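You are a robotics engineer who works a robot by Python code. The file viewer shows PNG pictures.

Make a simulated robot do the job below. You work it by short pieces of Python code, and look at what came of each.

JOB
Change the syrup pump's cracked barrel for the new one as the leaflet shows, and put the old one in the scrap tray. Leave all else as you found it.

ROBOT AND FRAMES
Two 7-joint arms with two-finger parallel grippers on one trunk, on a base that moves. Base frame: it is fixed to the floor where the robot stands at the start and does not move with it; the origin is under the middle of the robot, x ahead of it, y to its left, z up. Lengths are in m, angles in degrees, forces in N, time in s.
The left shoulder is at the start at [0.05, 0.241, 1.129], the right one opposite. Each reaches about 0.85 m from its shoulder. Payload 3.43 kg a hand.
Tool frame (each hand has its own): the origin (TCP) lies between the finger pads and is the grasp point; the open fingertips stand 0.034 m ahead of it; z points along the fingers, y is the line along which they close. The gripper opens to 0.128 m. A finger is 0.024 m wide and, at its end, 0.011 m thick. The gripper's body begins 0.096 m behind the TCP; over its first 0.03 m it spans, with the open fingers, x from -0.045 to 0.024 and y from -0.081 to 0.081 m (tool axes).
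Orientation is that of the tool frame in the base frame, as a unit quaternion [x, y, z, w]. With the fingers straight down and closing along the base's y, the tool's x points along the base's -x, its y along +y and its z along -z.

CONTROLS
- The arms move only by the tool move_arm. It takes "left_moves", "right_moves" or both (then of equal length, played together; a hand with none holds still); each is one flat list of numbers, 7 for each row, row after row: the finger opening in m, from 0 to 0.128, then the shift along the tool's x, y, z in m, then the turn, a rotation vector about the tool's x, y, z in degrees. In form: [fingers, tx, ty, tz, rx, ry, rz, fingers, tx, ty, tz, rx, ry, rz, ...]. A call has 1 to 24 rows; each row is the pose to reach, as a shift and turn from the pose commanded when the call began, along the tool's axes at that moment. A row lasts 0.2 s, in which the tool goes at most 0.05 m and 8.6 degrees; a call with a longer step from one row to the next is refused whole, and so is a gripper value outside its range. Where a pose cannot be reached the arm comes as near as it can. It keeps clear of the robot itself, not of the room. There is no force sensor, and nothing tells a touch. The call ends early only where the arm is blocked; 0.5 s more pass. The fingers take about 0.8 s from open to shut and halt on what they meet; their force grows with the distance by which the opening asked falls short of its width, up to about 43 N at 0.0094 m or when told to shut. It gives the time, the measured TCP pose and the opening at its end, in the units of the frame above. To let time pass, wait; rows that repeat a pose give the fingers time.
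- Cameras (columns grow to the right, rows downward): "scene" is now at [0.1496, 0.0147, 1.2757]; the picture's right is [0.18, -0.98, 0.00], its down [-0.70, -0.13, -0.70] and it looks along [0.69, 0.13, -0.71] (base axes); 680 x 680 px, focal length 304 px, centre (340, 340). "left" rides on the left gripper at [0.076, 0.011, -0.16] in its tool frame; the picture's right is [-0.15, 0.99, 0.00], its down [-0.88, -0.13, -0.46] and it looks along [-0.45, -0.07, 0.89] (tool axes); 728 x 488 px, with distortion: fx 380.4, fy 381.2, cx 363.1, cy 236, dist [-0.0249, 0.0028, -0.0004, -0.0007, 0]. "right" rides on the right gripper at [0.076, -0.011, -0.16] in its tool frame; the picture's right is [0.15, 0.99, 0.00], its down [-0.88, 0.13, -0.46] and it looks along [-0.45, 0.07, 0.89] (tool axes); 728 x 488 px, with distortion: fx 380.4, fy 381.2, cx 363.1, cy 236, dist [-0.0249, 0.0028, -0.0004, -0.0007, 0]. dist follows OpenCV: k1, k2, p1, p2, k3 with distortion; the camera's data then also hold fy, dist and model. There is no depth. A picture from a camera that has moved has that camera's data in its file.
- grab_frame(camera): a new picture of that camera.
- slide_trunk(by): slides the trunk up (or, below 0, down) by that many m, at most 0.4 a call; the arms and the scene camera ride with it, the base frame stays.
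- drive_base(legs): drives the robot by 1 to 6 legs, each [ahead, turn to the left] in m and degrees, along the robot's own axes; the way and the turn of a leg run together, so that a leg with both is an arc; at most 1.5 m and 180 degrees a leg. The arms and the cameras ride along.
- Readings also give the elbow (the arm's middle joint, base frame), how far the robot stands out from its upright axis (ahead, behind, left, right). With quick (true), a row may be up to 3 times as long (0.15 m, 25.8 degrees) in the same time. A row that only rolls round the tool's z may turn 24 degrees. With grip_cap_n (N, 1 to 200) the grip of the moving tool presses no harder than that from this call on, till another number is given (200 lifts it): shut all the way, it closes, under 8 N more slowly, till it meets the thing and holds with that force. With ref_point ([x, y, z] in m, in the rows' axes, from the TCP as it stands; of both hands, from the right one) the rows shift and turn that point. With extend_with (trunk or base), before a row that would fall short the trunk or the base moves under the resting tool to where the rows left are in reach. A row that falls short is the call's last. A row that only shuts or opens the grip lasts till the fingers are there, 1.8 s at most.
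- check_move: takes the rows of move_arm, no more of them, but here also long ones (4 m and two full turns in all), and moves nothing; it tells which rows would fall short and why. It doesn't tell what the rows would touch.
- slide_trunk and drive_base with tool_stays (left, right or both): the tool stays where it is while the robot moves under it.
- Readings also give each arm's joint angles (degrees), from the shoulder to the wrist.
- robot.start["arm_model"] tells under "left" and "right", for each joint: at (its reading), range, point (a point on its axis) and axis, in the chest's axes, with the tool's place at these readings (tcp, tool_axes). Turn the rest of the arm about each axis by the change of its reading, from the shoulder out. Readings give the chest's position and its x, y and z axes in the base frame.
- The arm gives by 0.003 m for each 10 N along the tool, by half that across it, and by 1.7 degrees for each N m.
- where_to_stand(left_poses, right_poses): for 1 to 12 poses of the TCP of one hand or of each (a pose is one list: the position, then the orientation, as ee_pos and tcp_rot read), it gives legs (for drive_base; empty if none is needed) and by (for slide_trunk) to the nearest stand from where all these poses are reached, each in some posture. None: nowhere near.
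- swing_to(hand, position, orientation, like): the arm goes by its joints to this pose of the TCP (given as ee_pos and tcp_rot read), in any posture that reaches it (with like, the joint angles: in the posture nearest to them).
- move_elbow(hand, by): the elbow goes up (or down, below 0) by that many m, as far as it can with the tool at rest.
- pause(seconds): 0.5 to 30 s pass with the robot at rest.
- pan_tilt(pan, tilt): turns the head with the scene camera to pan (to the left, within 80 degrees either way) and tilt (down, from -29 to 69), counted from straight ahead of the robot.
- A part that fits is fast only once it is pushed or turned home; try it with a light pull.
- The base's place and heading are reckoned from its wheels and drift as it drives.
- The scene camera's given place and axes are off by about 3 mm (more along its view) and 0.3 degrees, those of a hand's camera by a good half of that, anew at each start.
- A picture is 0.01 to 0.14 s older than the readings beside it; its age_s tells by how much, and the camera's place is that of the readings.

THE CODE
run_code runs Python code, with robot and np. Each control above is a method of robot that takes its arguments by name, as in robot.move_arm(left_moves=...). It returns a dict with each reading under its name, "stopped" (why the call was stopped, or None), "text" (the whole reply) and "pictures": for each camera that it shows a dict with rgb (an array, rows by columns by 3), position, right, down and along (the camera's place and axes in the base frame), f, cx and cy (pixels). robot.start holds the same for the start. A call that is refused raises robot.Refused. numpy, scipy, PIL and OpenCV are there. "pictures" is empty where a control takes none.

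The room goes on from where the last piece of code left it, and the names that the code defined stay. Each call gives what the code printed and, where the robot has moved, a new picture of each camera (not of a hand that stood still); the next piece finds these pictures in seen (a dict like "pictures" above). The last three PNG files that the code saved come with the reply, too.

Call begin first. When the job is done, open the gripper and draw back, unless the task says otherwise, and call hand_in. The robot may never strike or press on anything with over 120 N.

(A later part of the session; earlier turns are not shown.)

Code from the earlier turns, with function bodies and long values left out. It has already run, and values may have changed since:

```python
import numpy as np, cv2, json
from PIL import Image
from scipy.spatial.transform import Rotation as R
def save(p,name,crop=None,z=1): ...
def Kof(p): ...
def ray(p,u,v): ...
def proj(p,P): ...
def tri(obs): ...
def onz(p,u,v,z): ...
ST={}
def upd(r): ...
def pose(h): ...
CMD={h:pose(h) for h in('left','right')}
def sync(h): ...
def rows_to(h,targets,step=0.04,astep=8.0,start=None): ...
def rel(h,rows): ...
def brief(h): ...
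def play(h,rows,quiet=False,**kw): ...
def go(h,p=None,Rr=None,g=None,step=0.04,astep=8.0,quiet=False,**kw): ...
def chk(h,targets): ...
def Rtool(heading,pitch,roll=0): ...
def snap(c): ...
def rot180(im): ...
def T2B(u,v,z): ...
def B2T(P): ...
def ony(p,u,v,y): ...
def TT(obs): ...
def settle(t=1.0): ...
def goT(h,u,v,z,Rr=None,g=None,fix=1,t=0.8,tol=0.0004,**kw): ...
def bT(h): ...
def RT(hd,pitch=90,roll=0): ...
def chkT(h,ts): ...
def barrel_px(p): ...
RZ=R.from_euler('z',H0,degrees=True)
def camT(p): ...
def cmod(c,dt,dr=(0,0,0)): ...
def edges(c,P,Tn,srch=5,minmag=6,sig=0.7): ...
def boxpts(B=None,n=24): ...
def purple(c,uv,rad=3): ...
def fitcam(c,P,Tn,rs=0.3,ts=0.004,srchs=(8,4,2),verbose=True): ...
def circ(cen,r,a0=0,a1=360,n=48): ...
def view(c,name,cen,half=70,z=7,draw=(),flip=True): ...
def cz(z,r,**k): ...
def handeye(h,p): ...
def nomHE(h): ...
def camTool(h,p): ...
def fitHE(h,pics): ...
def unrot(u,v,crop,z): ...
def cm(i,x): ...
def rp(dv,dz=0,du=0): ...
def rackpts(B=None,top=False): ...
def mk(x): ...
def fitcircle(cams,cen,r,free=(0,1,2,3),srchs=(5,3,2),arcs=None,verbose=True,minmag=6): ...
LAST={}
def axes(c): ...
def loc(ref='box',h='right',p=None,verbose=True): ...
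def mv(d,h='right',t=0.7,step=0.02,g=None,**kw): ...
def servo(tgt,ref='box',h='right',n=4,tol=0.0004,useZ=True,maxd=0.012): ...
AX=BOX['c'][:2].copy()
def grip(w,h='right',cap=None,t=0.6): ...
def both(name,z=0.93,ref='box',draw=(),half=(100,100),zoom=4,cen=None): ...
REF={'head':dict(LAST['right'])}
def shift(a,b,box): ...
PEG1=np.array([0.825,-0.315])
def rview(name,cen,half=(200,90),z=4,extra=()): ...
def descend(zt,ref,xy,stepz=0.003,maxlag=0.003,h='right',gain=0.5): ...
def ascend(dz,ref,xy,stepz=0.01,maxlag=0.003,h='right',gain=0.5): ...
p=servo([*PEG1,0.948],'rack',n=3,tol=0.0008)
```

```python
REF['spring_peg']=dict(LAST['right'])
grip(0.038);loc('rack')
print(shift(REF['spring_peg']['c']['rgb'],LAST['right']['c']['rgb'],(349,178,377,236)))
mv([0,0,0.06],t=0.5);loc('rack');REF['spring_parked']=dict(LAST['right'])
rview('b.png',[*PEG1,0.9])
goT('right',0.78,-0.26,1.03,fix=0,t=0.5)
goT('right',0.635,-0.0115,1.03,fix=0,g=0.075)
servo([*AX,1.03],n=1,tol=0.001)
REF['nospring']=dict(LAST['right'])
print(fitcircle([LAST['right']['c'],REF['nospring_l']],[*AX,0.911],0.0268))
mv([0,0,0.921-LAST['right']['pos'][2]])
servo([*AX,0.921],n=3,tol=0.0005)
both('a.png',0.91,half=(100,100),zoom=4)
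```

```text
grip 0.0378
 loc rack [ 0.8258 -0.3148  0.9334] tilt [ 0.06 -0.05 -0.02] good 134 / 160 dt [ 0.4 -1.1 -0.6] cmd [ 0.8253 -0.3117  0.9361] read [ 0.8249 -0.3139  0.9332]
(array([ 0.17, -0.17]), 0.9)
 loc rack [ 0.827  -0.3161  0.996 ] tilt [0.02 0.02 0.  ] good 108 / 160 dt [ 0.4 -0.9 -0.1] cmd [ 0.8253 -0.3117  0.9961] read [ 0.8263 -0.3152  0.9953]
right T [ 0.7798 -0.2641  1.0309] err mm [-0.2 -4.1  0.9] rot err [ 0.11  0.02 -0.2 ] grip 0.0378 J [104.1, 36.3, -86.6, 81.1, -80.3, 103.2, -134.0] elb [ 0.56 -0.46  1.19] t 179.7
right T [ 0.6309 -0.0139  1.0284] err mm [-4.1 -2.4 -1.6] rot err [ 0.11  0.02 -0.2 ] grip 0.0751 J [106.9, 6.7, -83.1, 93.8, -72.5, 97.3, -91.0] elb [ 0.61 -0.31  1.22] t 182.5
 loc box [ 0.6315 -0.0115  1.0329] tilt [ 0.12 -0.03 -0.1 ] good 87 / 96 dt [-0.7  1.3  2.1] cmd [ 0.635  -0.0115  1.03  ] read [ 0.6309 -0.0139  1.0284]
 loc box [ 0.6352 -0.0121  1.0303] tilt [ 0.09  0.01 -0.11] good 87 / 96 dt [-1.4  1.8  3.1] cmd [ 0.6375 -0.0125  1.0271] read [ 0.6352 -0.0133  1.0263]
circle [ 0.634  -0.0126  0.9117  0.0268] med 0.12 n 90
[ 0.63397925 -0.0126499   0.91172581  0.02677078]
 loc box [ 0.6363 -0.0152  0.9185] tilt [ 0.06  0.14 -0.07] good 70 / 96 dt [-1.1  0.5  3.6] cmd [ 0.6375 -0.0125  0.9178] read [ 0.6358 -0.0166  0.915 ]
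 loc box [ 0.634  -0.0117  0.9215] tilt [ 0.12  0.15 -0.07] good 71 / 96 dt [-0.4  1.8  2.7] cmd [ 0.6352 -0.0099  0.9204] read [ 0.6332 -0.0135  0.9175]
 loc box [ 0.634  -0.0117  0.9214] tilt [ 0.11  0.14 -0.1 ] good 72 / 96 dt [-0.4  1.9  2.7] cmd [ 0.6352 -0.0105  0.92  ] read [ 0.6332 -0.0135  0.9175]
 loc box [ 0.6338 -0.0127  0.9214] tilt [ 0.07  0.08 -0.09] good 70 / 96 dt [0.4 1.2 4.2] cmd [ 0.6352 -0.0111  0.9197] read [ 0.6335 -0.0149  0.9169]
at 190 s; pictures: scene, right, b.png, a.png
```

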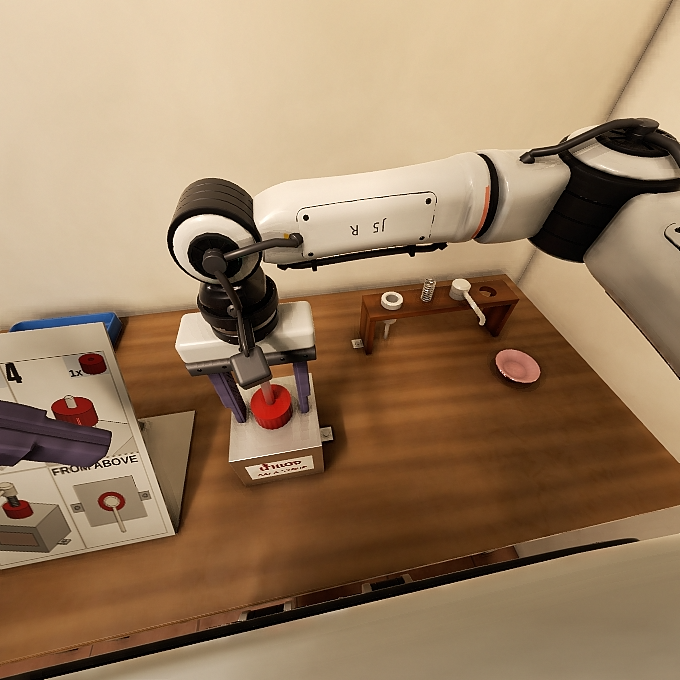

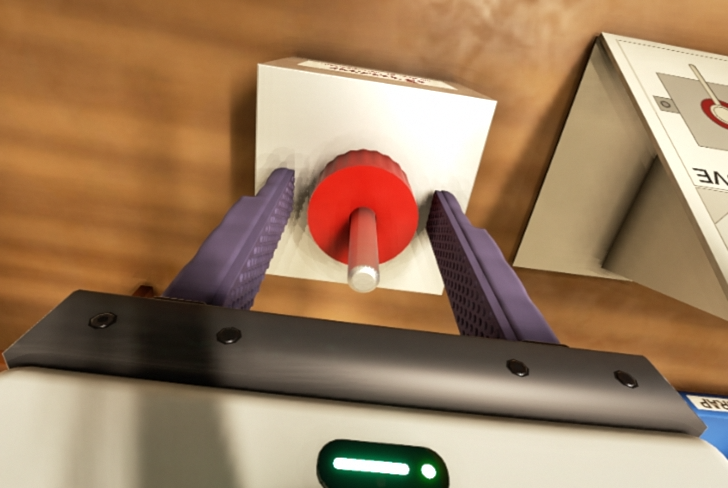

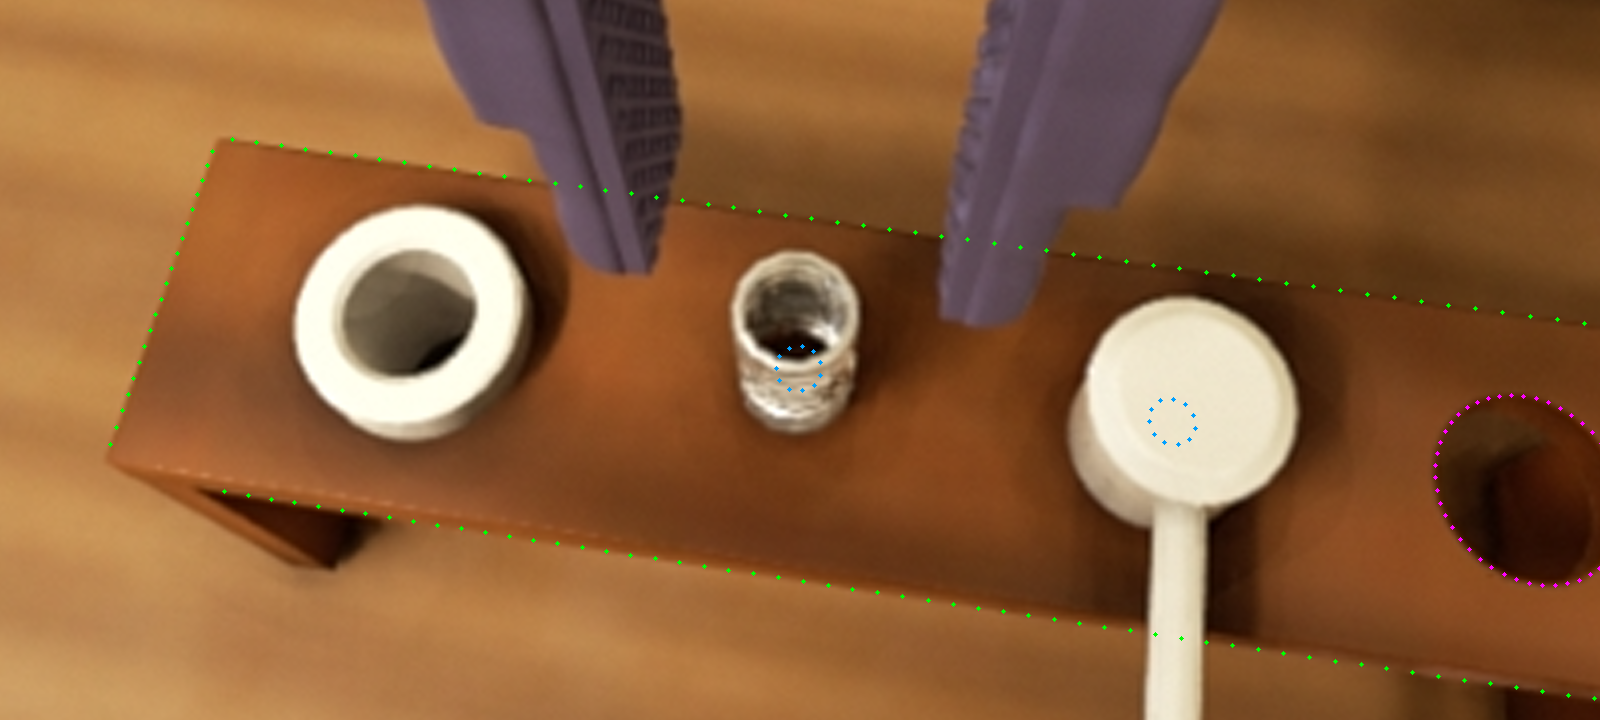

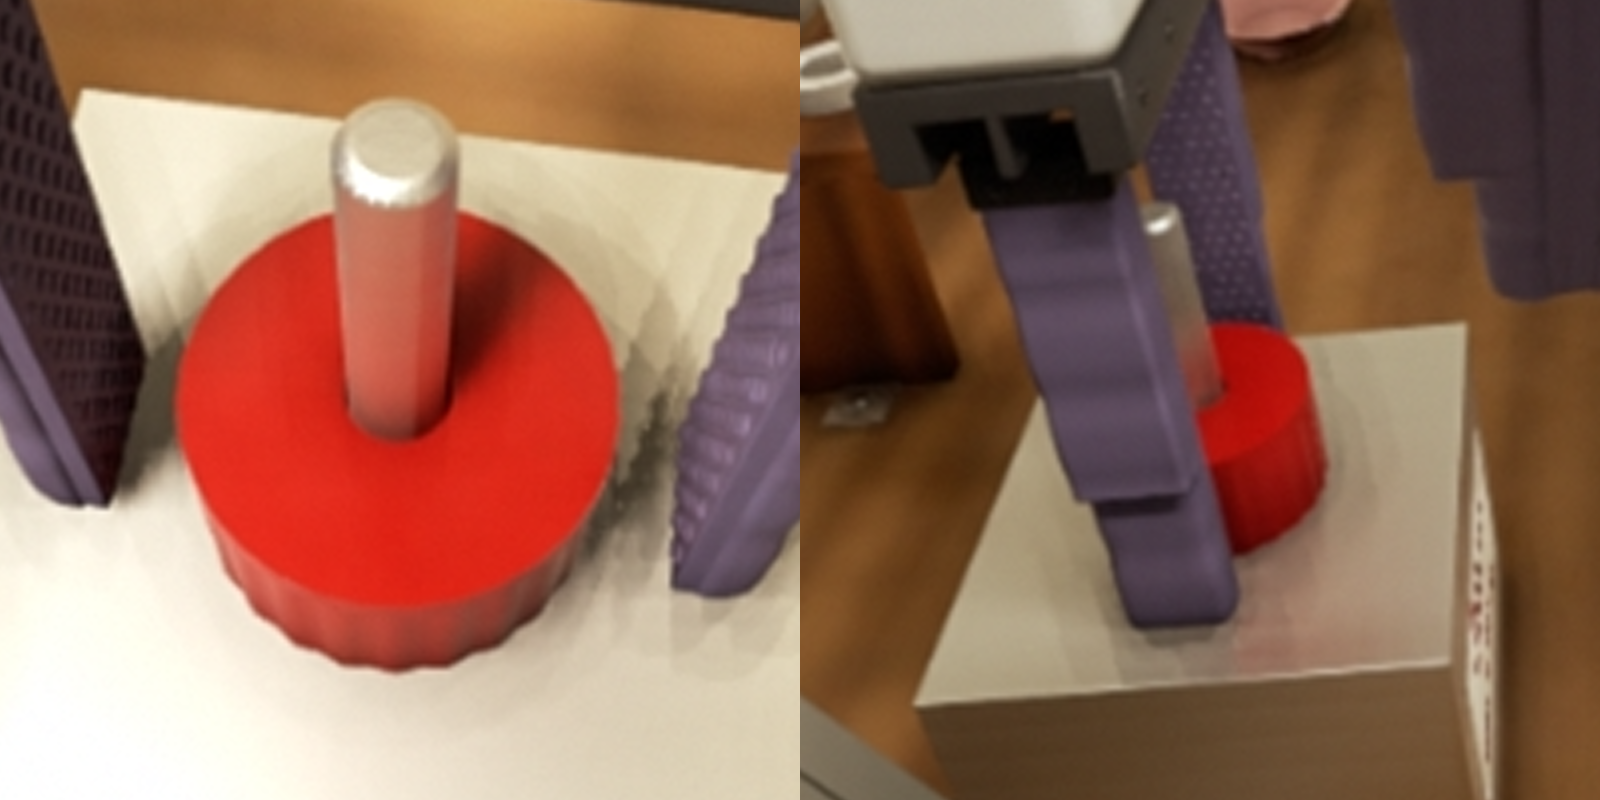

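```python
grip(0.0,cap=43,t=0.8);loc();REF['collar']=dict(LAST['right'])
def collar_z(z=0.9117,c=None):
    c=c or LAST['right']['c']
    return fitcircle([c],[*AX,z],0.0268,free=(0,1,2),verbose=False)
print(collar_z())
z0=LAST['right']['pos'][2];c0=CMD['right'][0][2];prev=0;zc=0.9117
for i in range(6):
    mv([0,0,0.0015]);p=loc()
    lag=((CMD['right'][0][2]-c0)-(p[2]-z0))*1000;x=collar_z(zc);zc=x[2];print('  lag mm',round(lag,1),'collar',np.round(x,4))
    if lag>7.5 or lag<prev-1.5:break
    prev=lag
both('a.png',0.91,half=(100,100),zoom=4)
```

```text
grip 0.0525
 loc box [ 0.6338 -0.0127  0.9214] tilt [ 0.08  0.09 -0.08] good 69 / 96 dt [0.4 1.2 4. ] cmd [ 0.6352 -0.0111  0.9197] read [ 0.6335 -0.0149  0.9169]
[ 0.63377779 -0.01254604  0.91233584  0.0268    ]
 loc box [ 0.6339 -0.0127  0.9213] tilt [ 0.07  0.11 -0.09] good 69 / 96 dt [0.5 1.2 4. ] cmd [ 0.6352 -0.0111  0.9212] read [ 0.6335 -0.0149  0.9169]
  lag mm 1.5 collar [ 0.6338 -0.0125  0.9124  0.0268]
 loc box [ 0.6338 -0.0127  0.9214] tilt [ 0.07  0.1  -0.08] good 69 / 96 dt [0.4 1.2 4. ] cmd [ 0.6352 -0.0111  0.9227] read [ 0.6335 -0.0149  0.917 ]
  lag mm 3.0 collar [ 0.6338 -0.0125  0.9124  0.0268]
 loc box [ 0.6338 -0.0126  0.9214] tilt [ 0.07  0.11 -0.07] good 69 / 96 dt [0.5 1.3 4.1] cmd [ 0.6352 -0.0111  0.9242] read [ 0.6335 -0.0149  0.917 ]
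  lag mm 4.5 collar [ 0.6338 -0.0125  0.9124  0.0268]
 loc box [ 0.6338 -0.0127  0.9214] tilt [ 0.08  0.1  -0.07] good 69 / 96 dt [0.4 1.2 4.1] cmd [ 0.6352 -0.0111  0.9257] read [ 0.6335 -0.0149  0.917 ]
  lag mm 6.0 collar [ 0.6338 -0.0125  0.9124  0.0268]
 loc box [ 0.6339 -0.0127  0.9214] tilt [ 0.07  0.12 -0.07] good 69 / 96 dt [0.4 1.3 4.1] cmd [ 0.6352 -0.0111  0.9272] read [ 0.6335 -0.0149  0.917 ]
  lag mm 7.5 collar [ 0.6338 -0.0125  0.9124  0.0268]
 loc box [ 0.6338 -0.0127  0.9214] tilt [ 0.07  0.11 -0.06] good 69 / 96 dt [0.4 1.3 4.1] cmd [ 0.6352 -0.0111  0.9287] read [ 0.6335 -0.0149  0.917 ]
  lag mm 9.0 collar [ 0.6338 -0.0125  0.9124  0.0268]
at 198 s; pictures: scene, right, a.png
```

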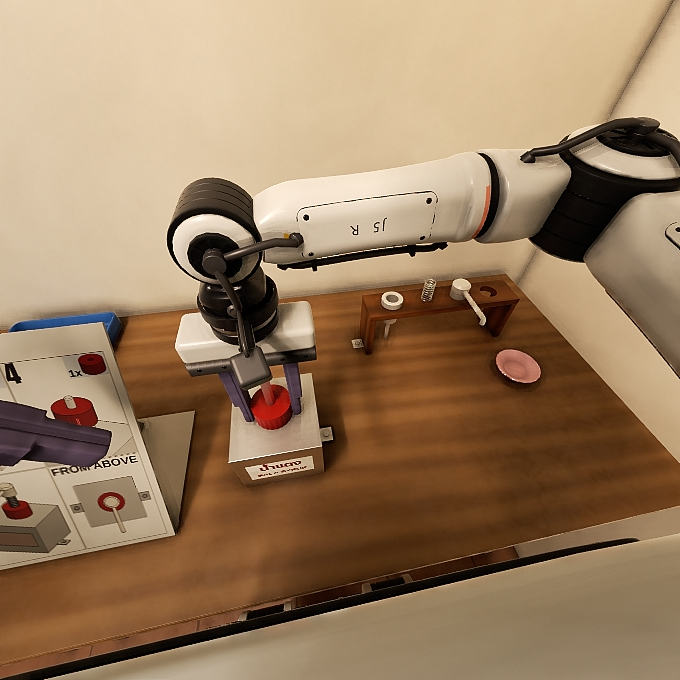

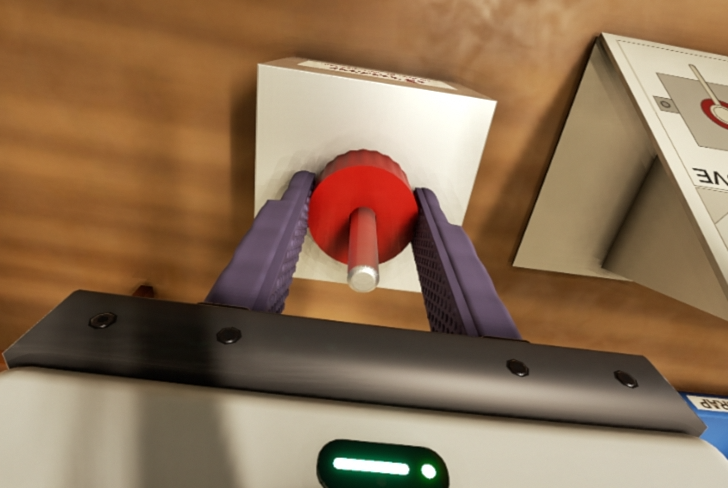

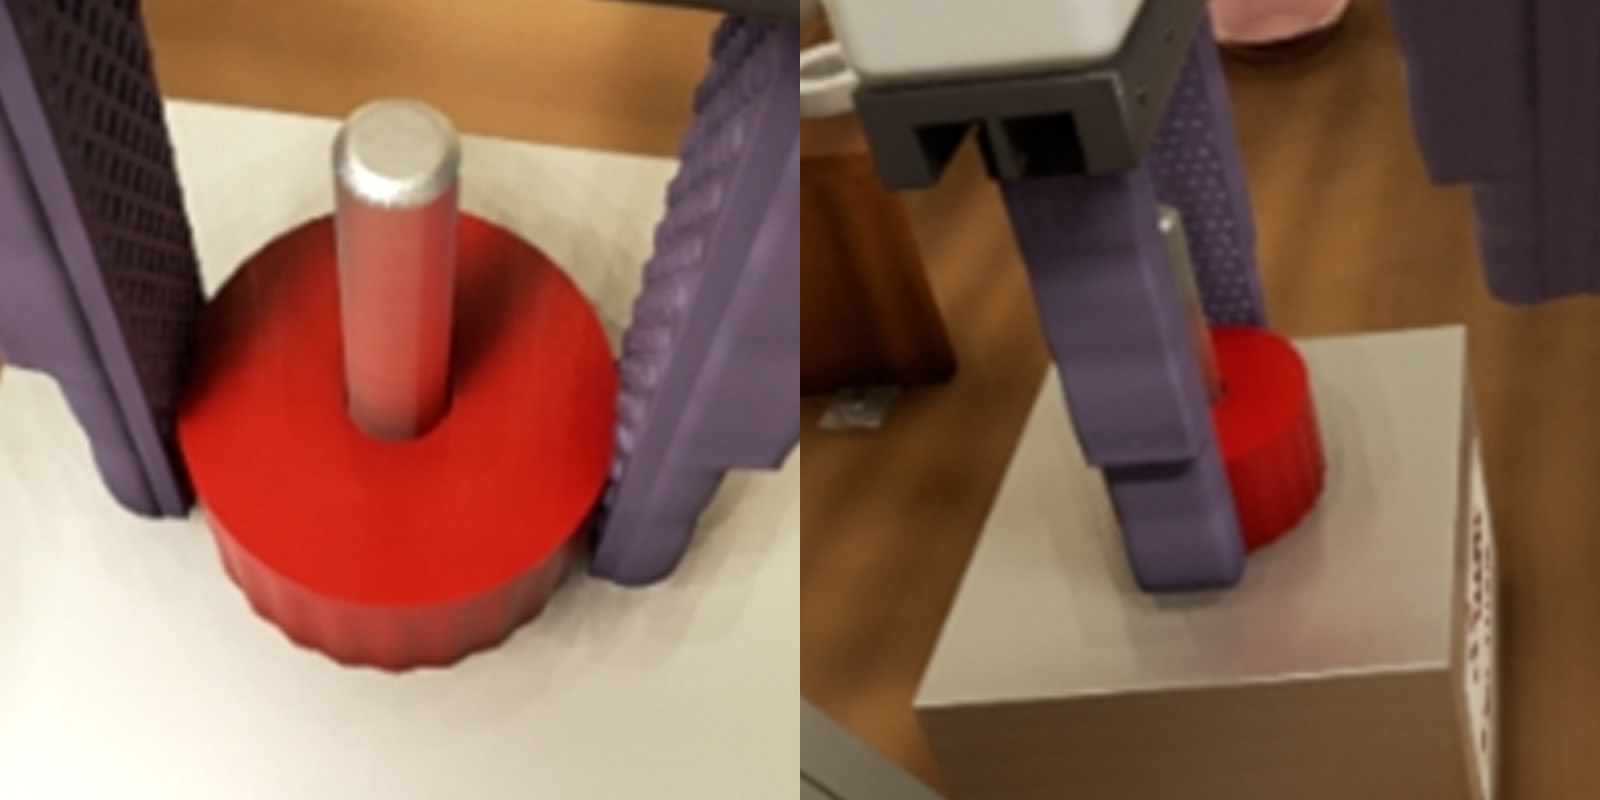

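```python
mv([0,0,-0.009]);p=loc()
def yaw_of(h='right'):
    M=LAST[h]['R'].as_matrix();return np.degrees(np.arctan2(-M[1,0],-M[0,0]))
def turn(a,h='right',t=0.5,dz=0,d=(0,0)):
    r=go(h,CMD[h][0]+RZ.apply([d[0],d[1],dz]),R.from_euler('z',a,degrees=True)*CMD[h][1],astep=3,quiet=True);settle(t);return r
YAW=0
ims=[view(LAST['right']['c'],None,(363,205),(70,65),4)]
for i in range(2):
    turn(3);YAW+=3;p=loc();print('  yaw cmd',YAW,'meas',round(yaw_of(),2),np.round(collar_z(),4))
    ims.append(view(LAST['right']['c'],None,(363,205),(70,65),4))
    if YAW-yaw_of()>1.5:break
Image.fromarray(np.hstack(ims)).save('a.png')
```

```text
loc box [ 0.6338 -0.0127  0.9214] tilt [ 0.08  0.1  -0.06] good 69 / 96 dt [0.3 1.2 4.1] cmd [ 0.6352 -0.0111  0.9197] read [ 0.6335 -0.0149  0.917 ]
 loc box [ 0.6339 -0.0127  0.9214] tilt [ 0.09  0.14 -0.5 ] good 66 / 96 dt [0.  0.9 3.2] cmd [ 0.6352 -0.0111  0.9197] read [ 0.6336 -0.0148  0.917 ]
  yaw cmd 3 meas 2.5 [ 0.6339 -0.0126  0.9123  0.0268]
 loc box [ 0.6339 -0.0126  0.9215] tilt [ 0.08  0.14 -0.36] good 66 / 96 dt [0.2 0.9 2.7] cmd [ 0.6352 -0.0111  0.9197] read [ 0.6336 -0.0148  0.917 ]
  yaw cmd 6 meas 5.64 [ 0.6338 -0.0126  0.9124  0.0268]
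at 201 s; pictures: scene, right, a.png
```

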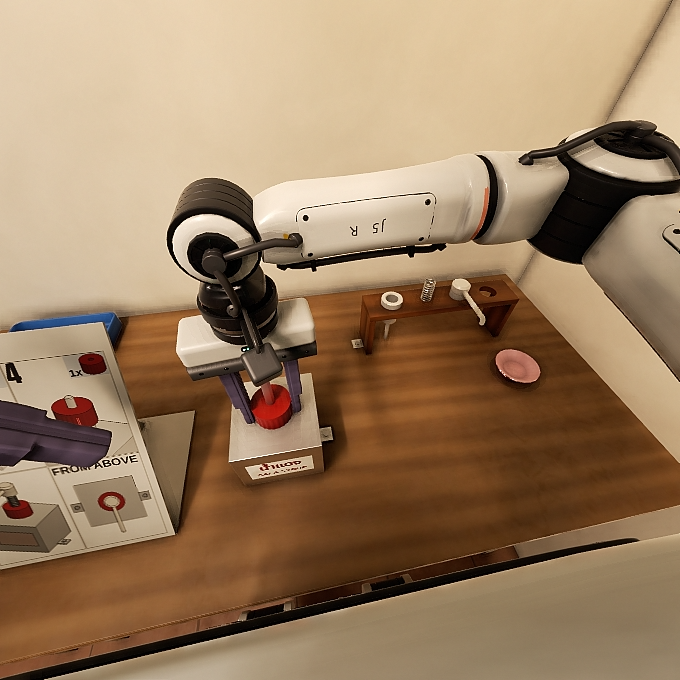

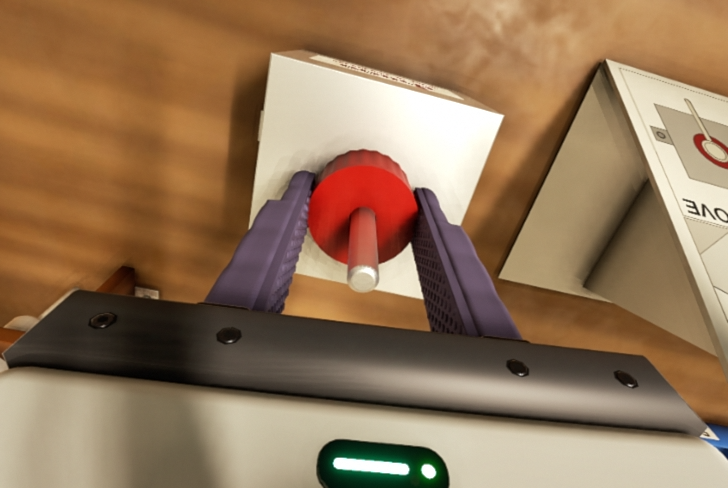

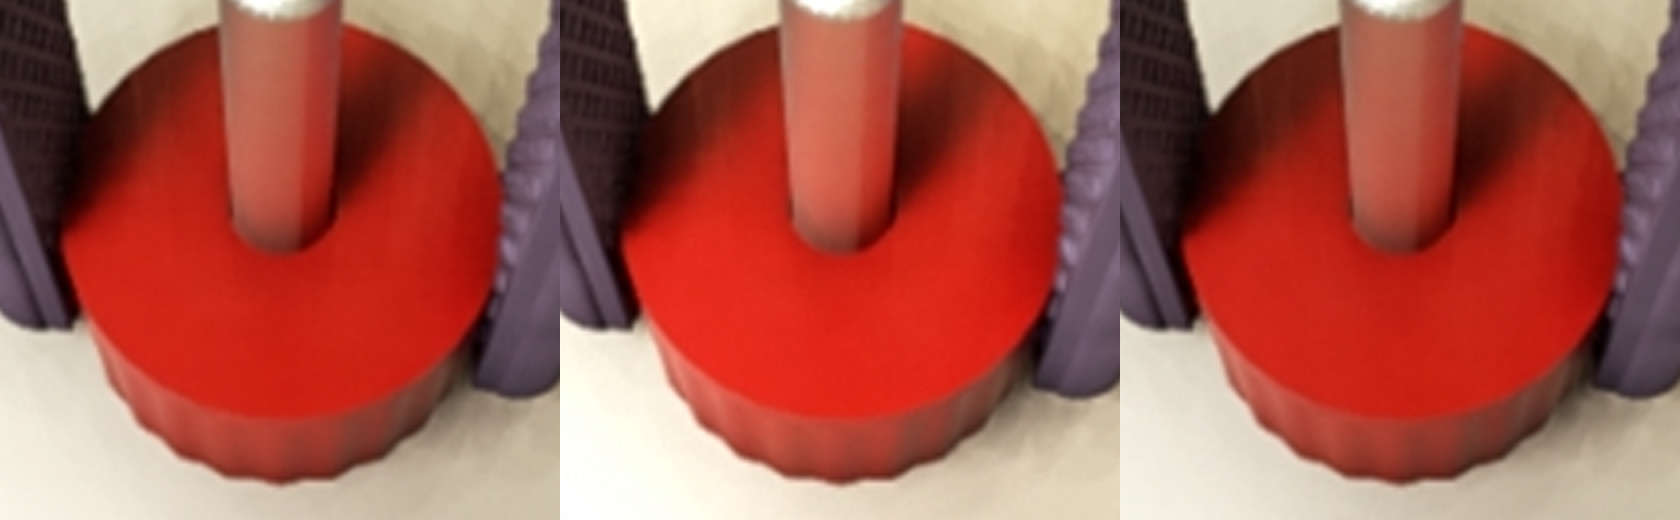

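```python
mv([0,0,0.001]);TW=[]
zc=0.9123
for i in range(8):
    turn(8);YAW+=8;p=loc(verbose=False);x=collar_z(zc);zc=x[2]
    lag=((CMD['right'][0][2]-c0)-(p[2]-z0))*1000
    TW.append((YAW,yaw_of(),p[2],x[2]))
    print('yaw cmd',YAW,'meas',round(yaw_of(),2),'tcp',np.round(p,4),'collar z',round(x[2],4),'lag',round(lag,1),'good',LAST['right']['good'],'J7',ST['right_joint angles'][6],'grip',ST['right_grip_width'])
    if YAW-yaw_of()>1.3:break
    if lag<0.5: mv([0,0,(1.0-lag)/1000],t=0)
both('a.png',0.91,half=(100,100),zoom=4)
```

```text
yaw cmd 14 meas 13.9 tcp [ 0.634  -0.0127  0.9215] collar z 0.9125 lag 0.8 good 73 J7 -103.0 grip 0.0525
yaw cmd 22 meas 22.02 tcp [ 0.634  -0.0127  0.9217] collar z 0.9127 lag 0.7 good 76 J7 -111.1 grip 0.0525
yaw cmd 30 meas 30.06 tcp [ 0.6343 -0.0128  0.9218] collar z 0.9125 lag 0.6 good 80 J7 -119.0 grip 0.0525
yaw cmd 38 meas 37.91 tcp [ 0.6342 -0.0128  0.9219] collar z 0.9127 lag 0.5 good 78 J7 -126.9 grip 0.0525
yaw cmd 46 meas 45.86 tcp [ 0.6343 -0.0128  0.922 ] collar z 0.9127 lag 0.9 good 80 J7 -134.8 grip 0.0525
yaw cmd 54 meas 53.97 tcp [ 0.6343 -0.0129  0.9219] collar z 0.9127 lag 1.0 good 79 J7 -142.8 grip 0.0525
yaw cmd 62 meas 62.25 tcp [ 0.6342 -0.0128  0.922 ] collar z 0.9126 lag 0.9 good 77 J7 -151.1 grip 0.0525
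yaw cmd 70 meas 70.23 tcp [ 0.6341 -0.0129  0.9219] collar z 0.9121 lag 1.0 good 71 J7 -159.0 grip 0.0525
at 214 s; pictures: scene, right, a.png
```

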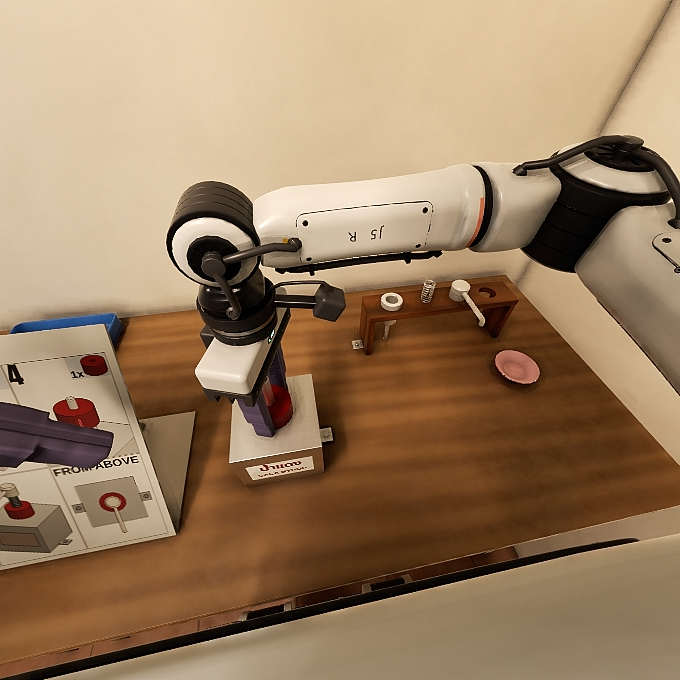

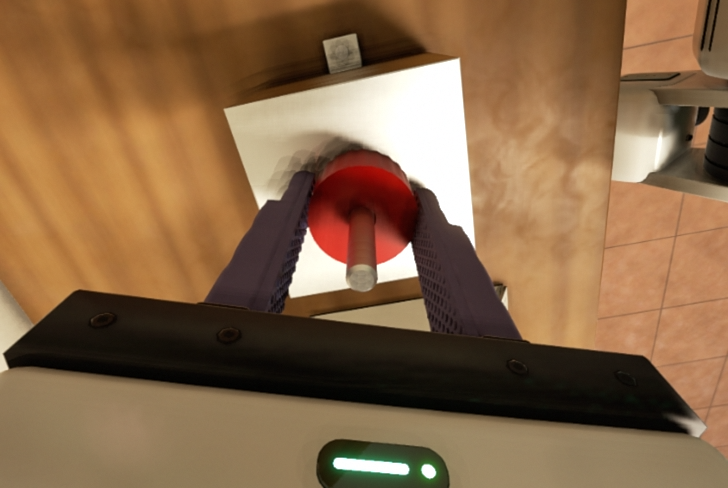

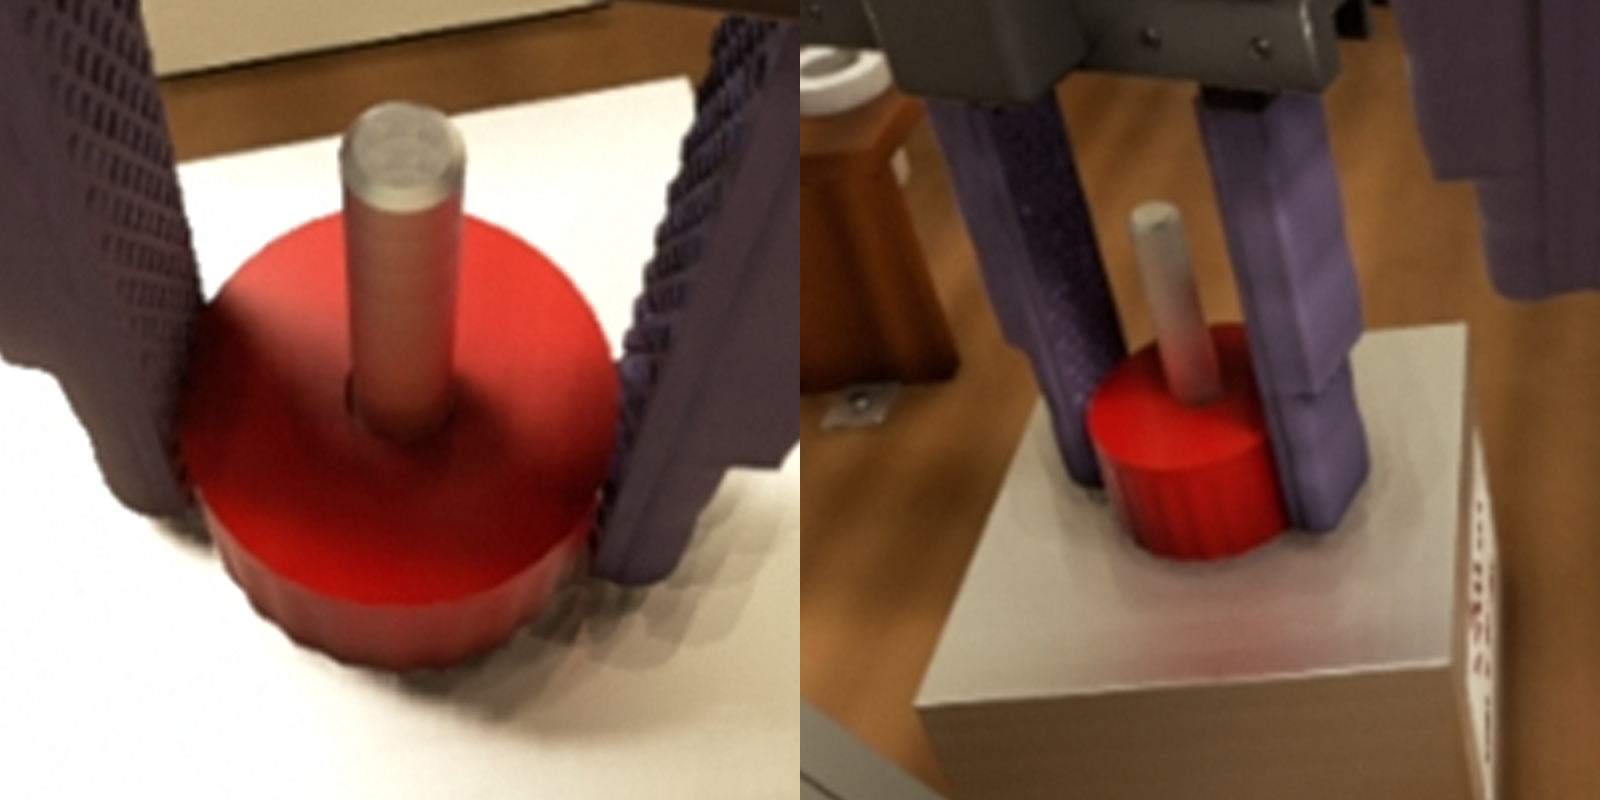

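```python
mv([0,0,0.003]);p=loc();lag=((CMD['right'][0][2]-c0)-(p[2]-z0))*1000;print('lag',lag)
if lag>2.5:
    mv([0,0,-lag/1000]);p=loc()
    grip(0.07);p=loc();print(np.round(collar_z(),4))
    goT('left',0.535,0.14,1.06,fix=0)
    TOTAL=70
    # turn back, open
    go('right',None,RT(-80),astep=15,quiet=True);settle(0.8);YAW=-80;bT('right')
    p=servo([*AX,0.9218],n=3,tol=0.0004)
    print(np.round(collar_z(),4))
both('a.png',0.91,half=(100,100),zoom=4)
```

```text
loc box [ 0.6341 -0.0129  0.922 ] tilt [0.02 0.13 0.26] good 71 / 96 dt [ 0.4 -1.2  2.4] cmd [ 0.6352 -0.0111  0.9242] read [ 0.6339 -0.0135  0.9196]
lag 3.8795469807740846
 loc box [ 0.6341 -0.0129  0.9221] tilt [0.01 0.13 0.26] good 71 / 96 dt [ 0.3 -1.1  2.4] cmd [ 0.6352 -0.0111  0.9204] read [ 0.6339 -0.0135  0.9196]
 grip 0.0698
 loc box [ 0.6351 -0.0134  0.9225] tilt [0.07 0.21 0.26] good 75 / 96 dt [-0.3  0.2  2.3] cmd [ 0.6352 -0.0111  0.9204] read [ 0.6348 -0.0136  0.9187]
[ 0.634  -0.0126  0.9124  0.0268]
left T [0.5355 0.1386 1.0586] err mm [ 0.5 -1.4 -1.4] rot err [0.12 0.06 0.35] grip 0.0002 J [-19.5, 95.2, 48.4, 138.0, 132.6, -74.5, -30.0] elb [0.35 0.5  1.17] t 219.5
right T [ 0.6352 -0.0137  0.918 ] err mm [ 0.  -2.6 -2.4] rot err [ 0.04 -0.16 -0.07] grip 0.0698 J [100.0, 7.2, -95.5, 98.9, -81.0, 84.2, -9.6] elb [ 0.62 -0.31  1.18] t 222.8
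 loc box [ 0.635  -0.0106  0.9218] tilt [ 0.18 -0.13  0.08] good 71 / 96 dt [0.4 1.2 2.3] cmd [ 0.6352 -0.0111  0.9204] read [ 0.6352 -0.0137  0.918 ]
 loc box [ 0.6338 -0.0124  0.9218] tilt [ 0.17 -0.08  0.08] good 74 / 96 dt [0.8 1.5 2.8] cmd [ 0.6342 -0.013   0.9204] read [ 0.6341 -0.0154  0.9185]
[ 0.634  -0.0124  0.9128  0.0268]
at 224 s; pictures: scene, right, left, a.png
```

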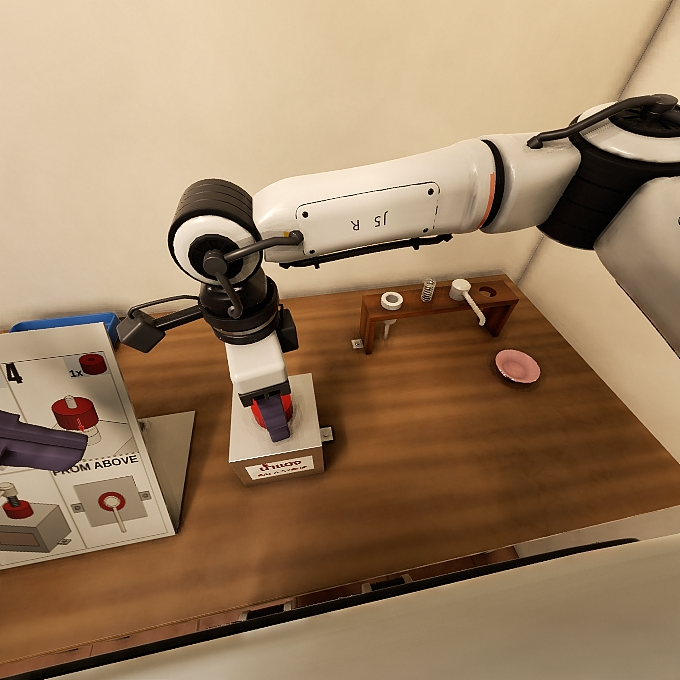

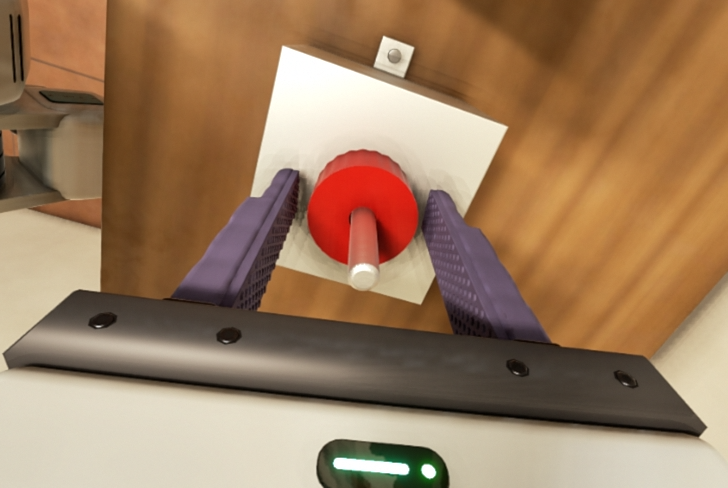

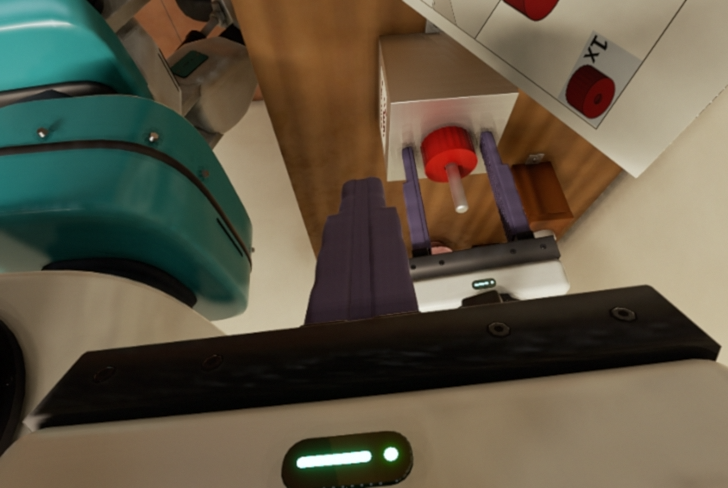

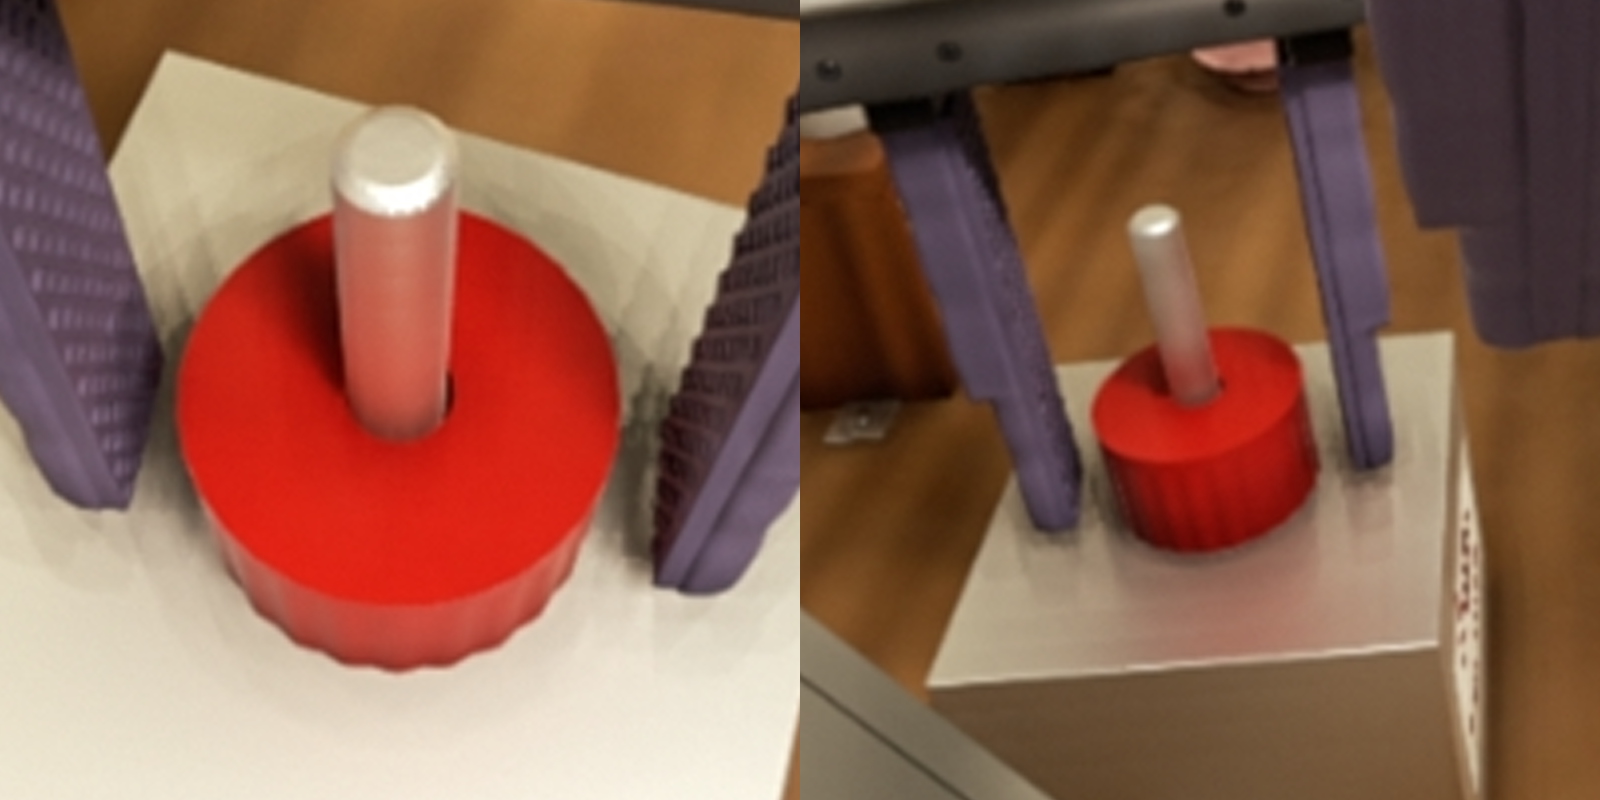

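```python
def unscrew(to=70,st=15,pre=0.0018):
    global YAW,TOTAL,zc
    z0=LAST['right']['pos'][2];c0=CMD['right'][0][2]
    mv([0,0,pre],t=0)
    while YAW<to-0.1:
        a=min(st,to-YAW)
        r=go('right',None,R.from_euler('z',a,degrees=True)*CMD['right'][1],astep=5,quiet=True);settle(0.5)
        YAW+=a;TOTAL+=a;p=loc(verbose=False);x=collar_z(zc);zc=x[2]
        lag=((CMD['right'][0][2]-c0)-(p[2]-z0))*1000
        print('total',TOTAL,'yaw',YAW,'meas',round(yaw_of(),2),'tcp',np.round(p,4),'collar z',round(x[2],4),'lag',round(lag,1),'good',LAST['right']['good'],'grip',ST['right_grip_width'])
        if YAW-yaw_of()>1.3: print('stiff');return 'stiff',lag
        if lag<0.6:
            mv([0,0,0.003]);p=loc(verbose=False);lag=((CMD['right'][0][2]-c0)-(p[2]-z0))*1000;print('   test pull: lag',round(lag,1),np.round(p,4))
            if lag<1.8: return 'free',lag
        if abs(lag-pre*1000)>0.4: mv([0,0,pre-lag/1000],t=0)
    return 'end',lag
grip(0.0,cap=43,t=0.8);loc()
res=unscrew();print(res)
both('a.png',0.91,half=(100,100),zoom=4)
```

```text
grip 0.0527
 loc box [ 0.6337 -0.0123  0.9218] tilt [ 0.15 -0.06  0.11] good 72 / 96 dt [0.8 1.5 2.7] cmd [ 0.6342 -0.013   0.9204] read [ 0.634  -0.0154  0.9184]
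total 85 yaw -65 meas -64.89 tcp [ 0.6337 -0.0124  0.9219] collar z 0.9125 lag 1.7 good 79 grip 0.0527
total 100 yaw -50 meas -49.81 tcp [ 0.6338 -0.0126  0.922 ] collar z 0.9127 lag 1.5 good 79 grip 0.0527
total 115 yaw -35 meas -34.9 tcp [ 0.6337 -0.0126  0.9222] collar z 0.9131 lag 1.4 good 76 grip 0.0527
total 130 yaw -20 meas -19.95 tcp [ 0.6337 -0.0127  0.9223] collar z 0.9133 lag 1.3 good 70 grip 0.0527
total 145 yaw -5 meas -4.77 tcp [ 0.6337 -0.0128  0.9225] collar z 0.9135 lag 1.6 good 65 grip 0.0527
total 160 yaw 10 meas 10.22 tcp [ 0.6339 -0.0128  0.9225] collar z 0.9136 lag 1.6 good 71 grip 0.0527
total 175 yaw 25 meas 25.2 tcp [ 0.6339 -0.0128  0.9227] collar z 0.9137 lag 1.4 good 78 grip 0.0527
total 190 yaw 40 meas 39.94 tcp [ 0.6341 -0.0128  0.9227] collar z 0.9137 lag 1.8 good 77 grip 0.0527
total 205 yaw 55 meas 55.23 tcp [ 0.6341 -0.0129  0.923 ] collar z 0.9139 lag 1.5 good 79 grip 0.0527
total 220 yaw 70 meas 70.2 tcp [ 0.634  -0.013   0.9231] collar z 0.9137 lag 1.4 good 71 grip 0.0527
('end', np.float64(1.4036350096174877))
at 241 s; pictures: scene, right, a.png
```

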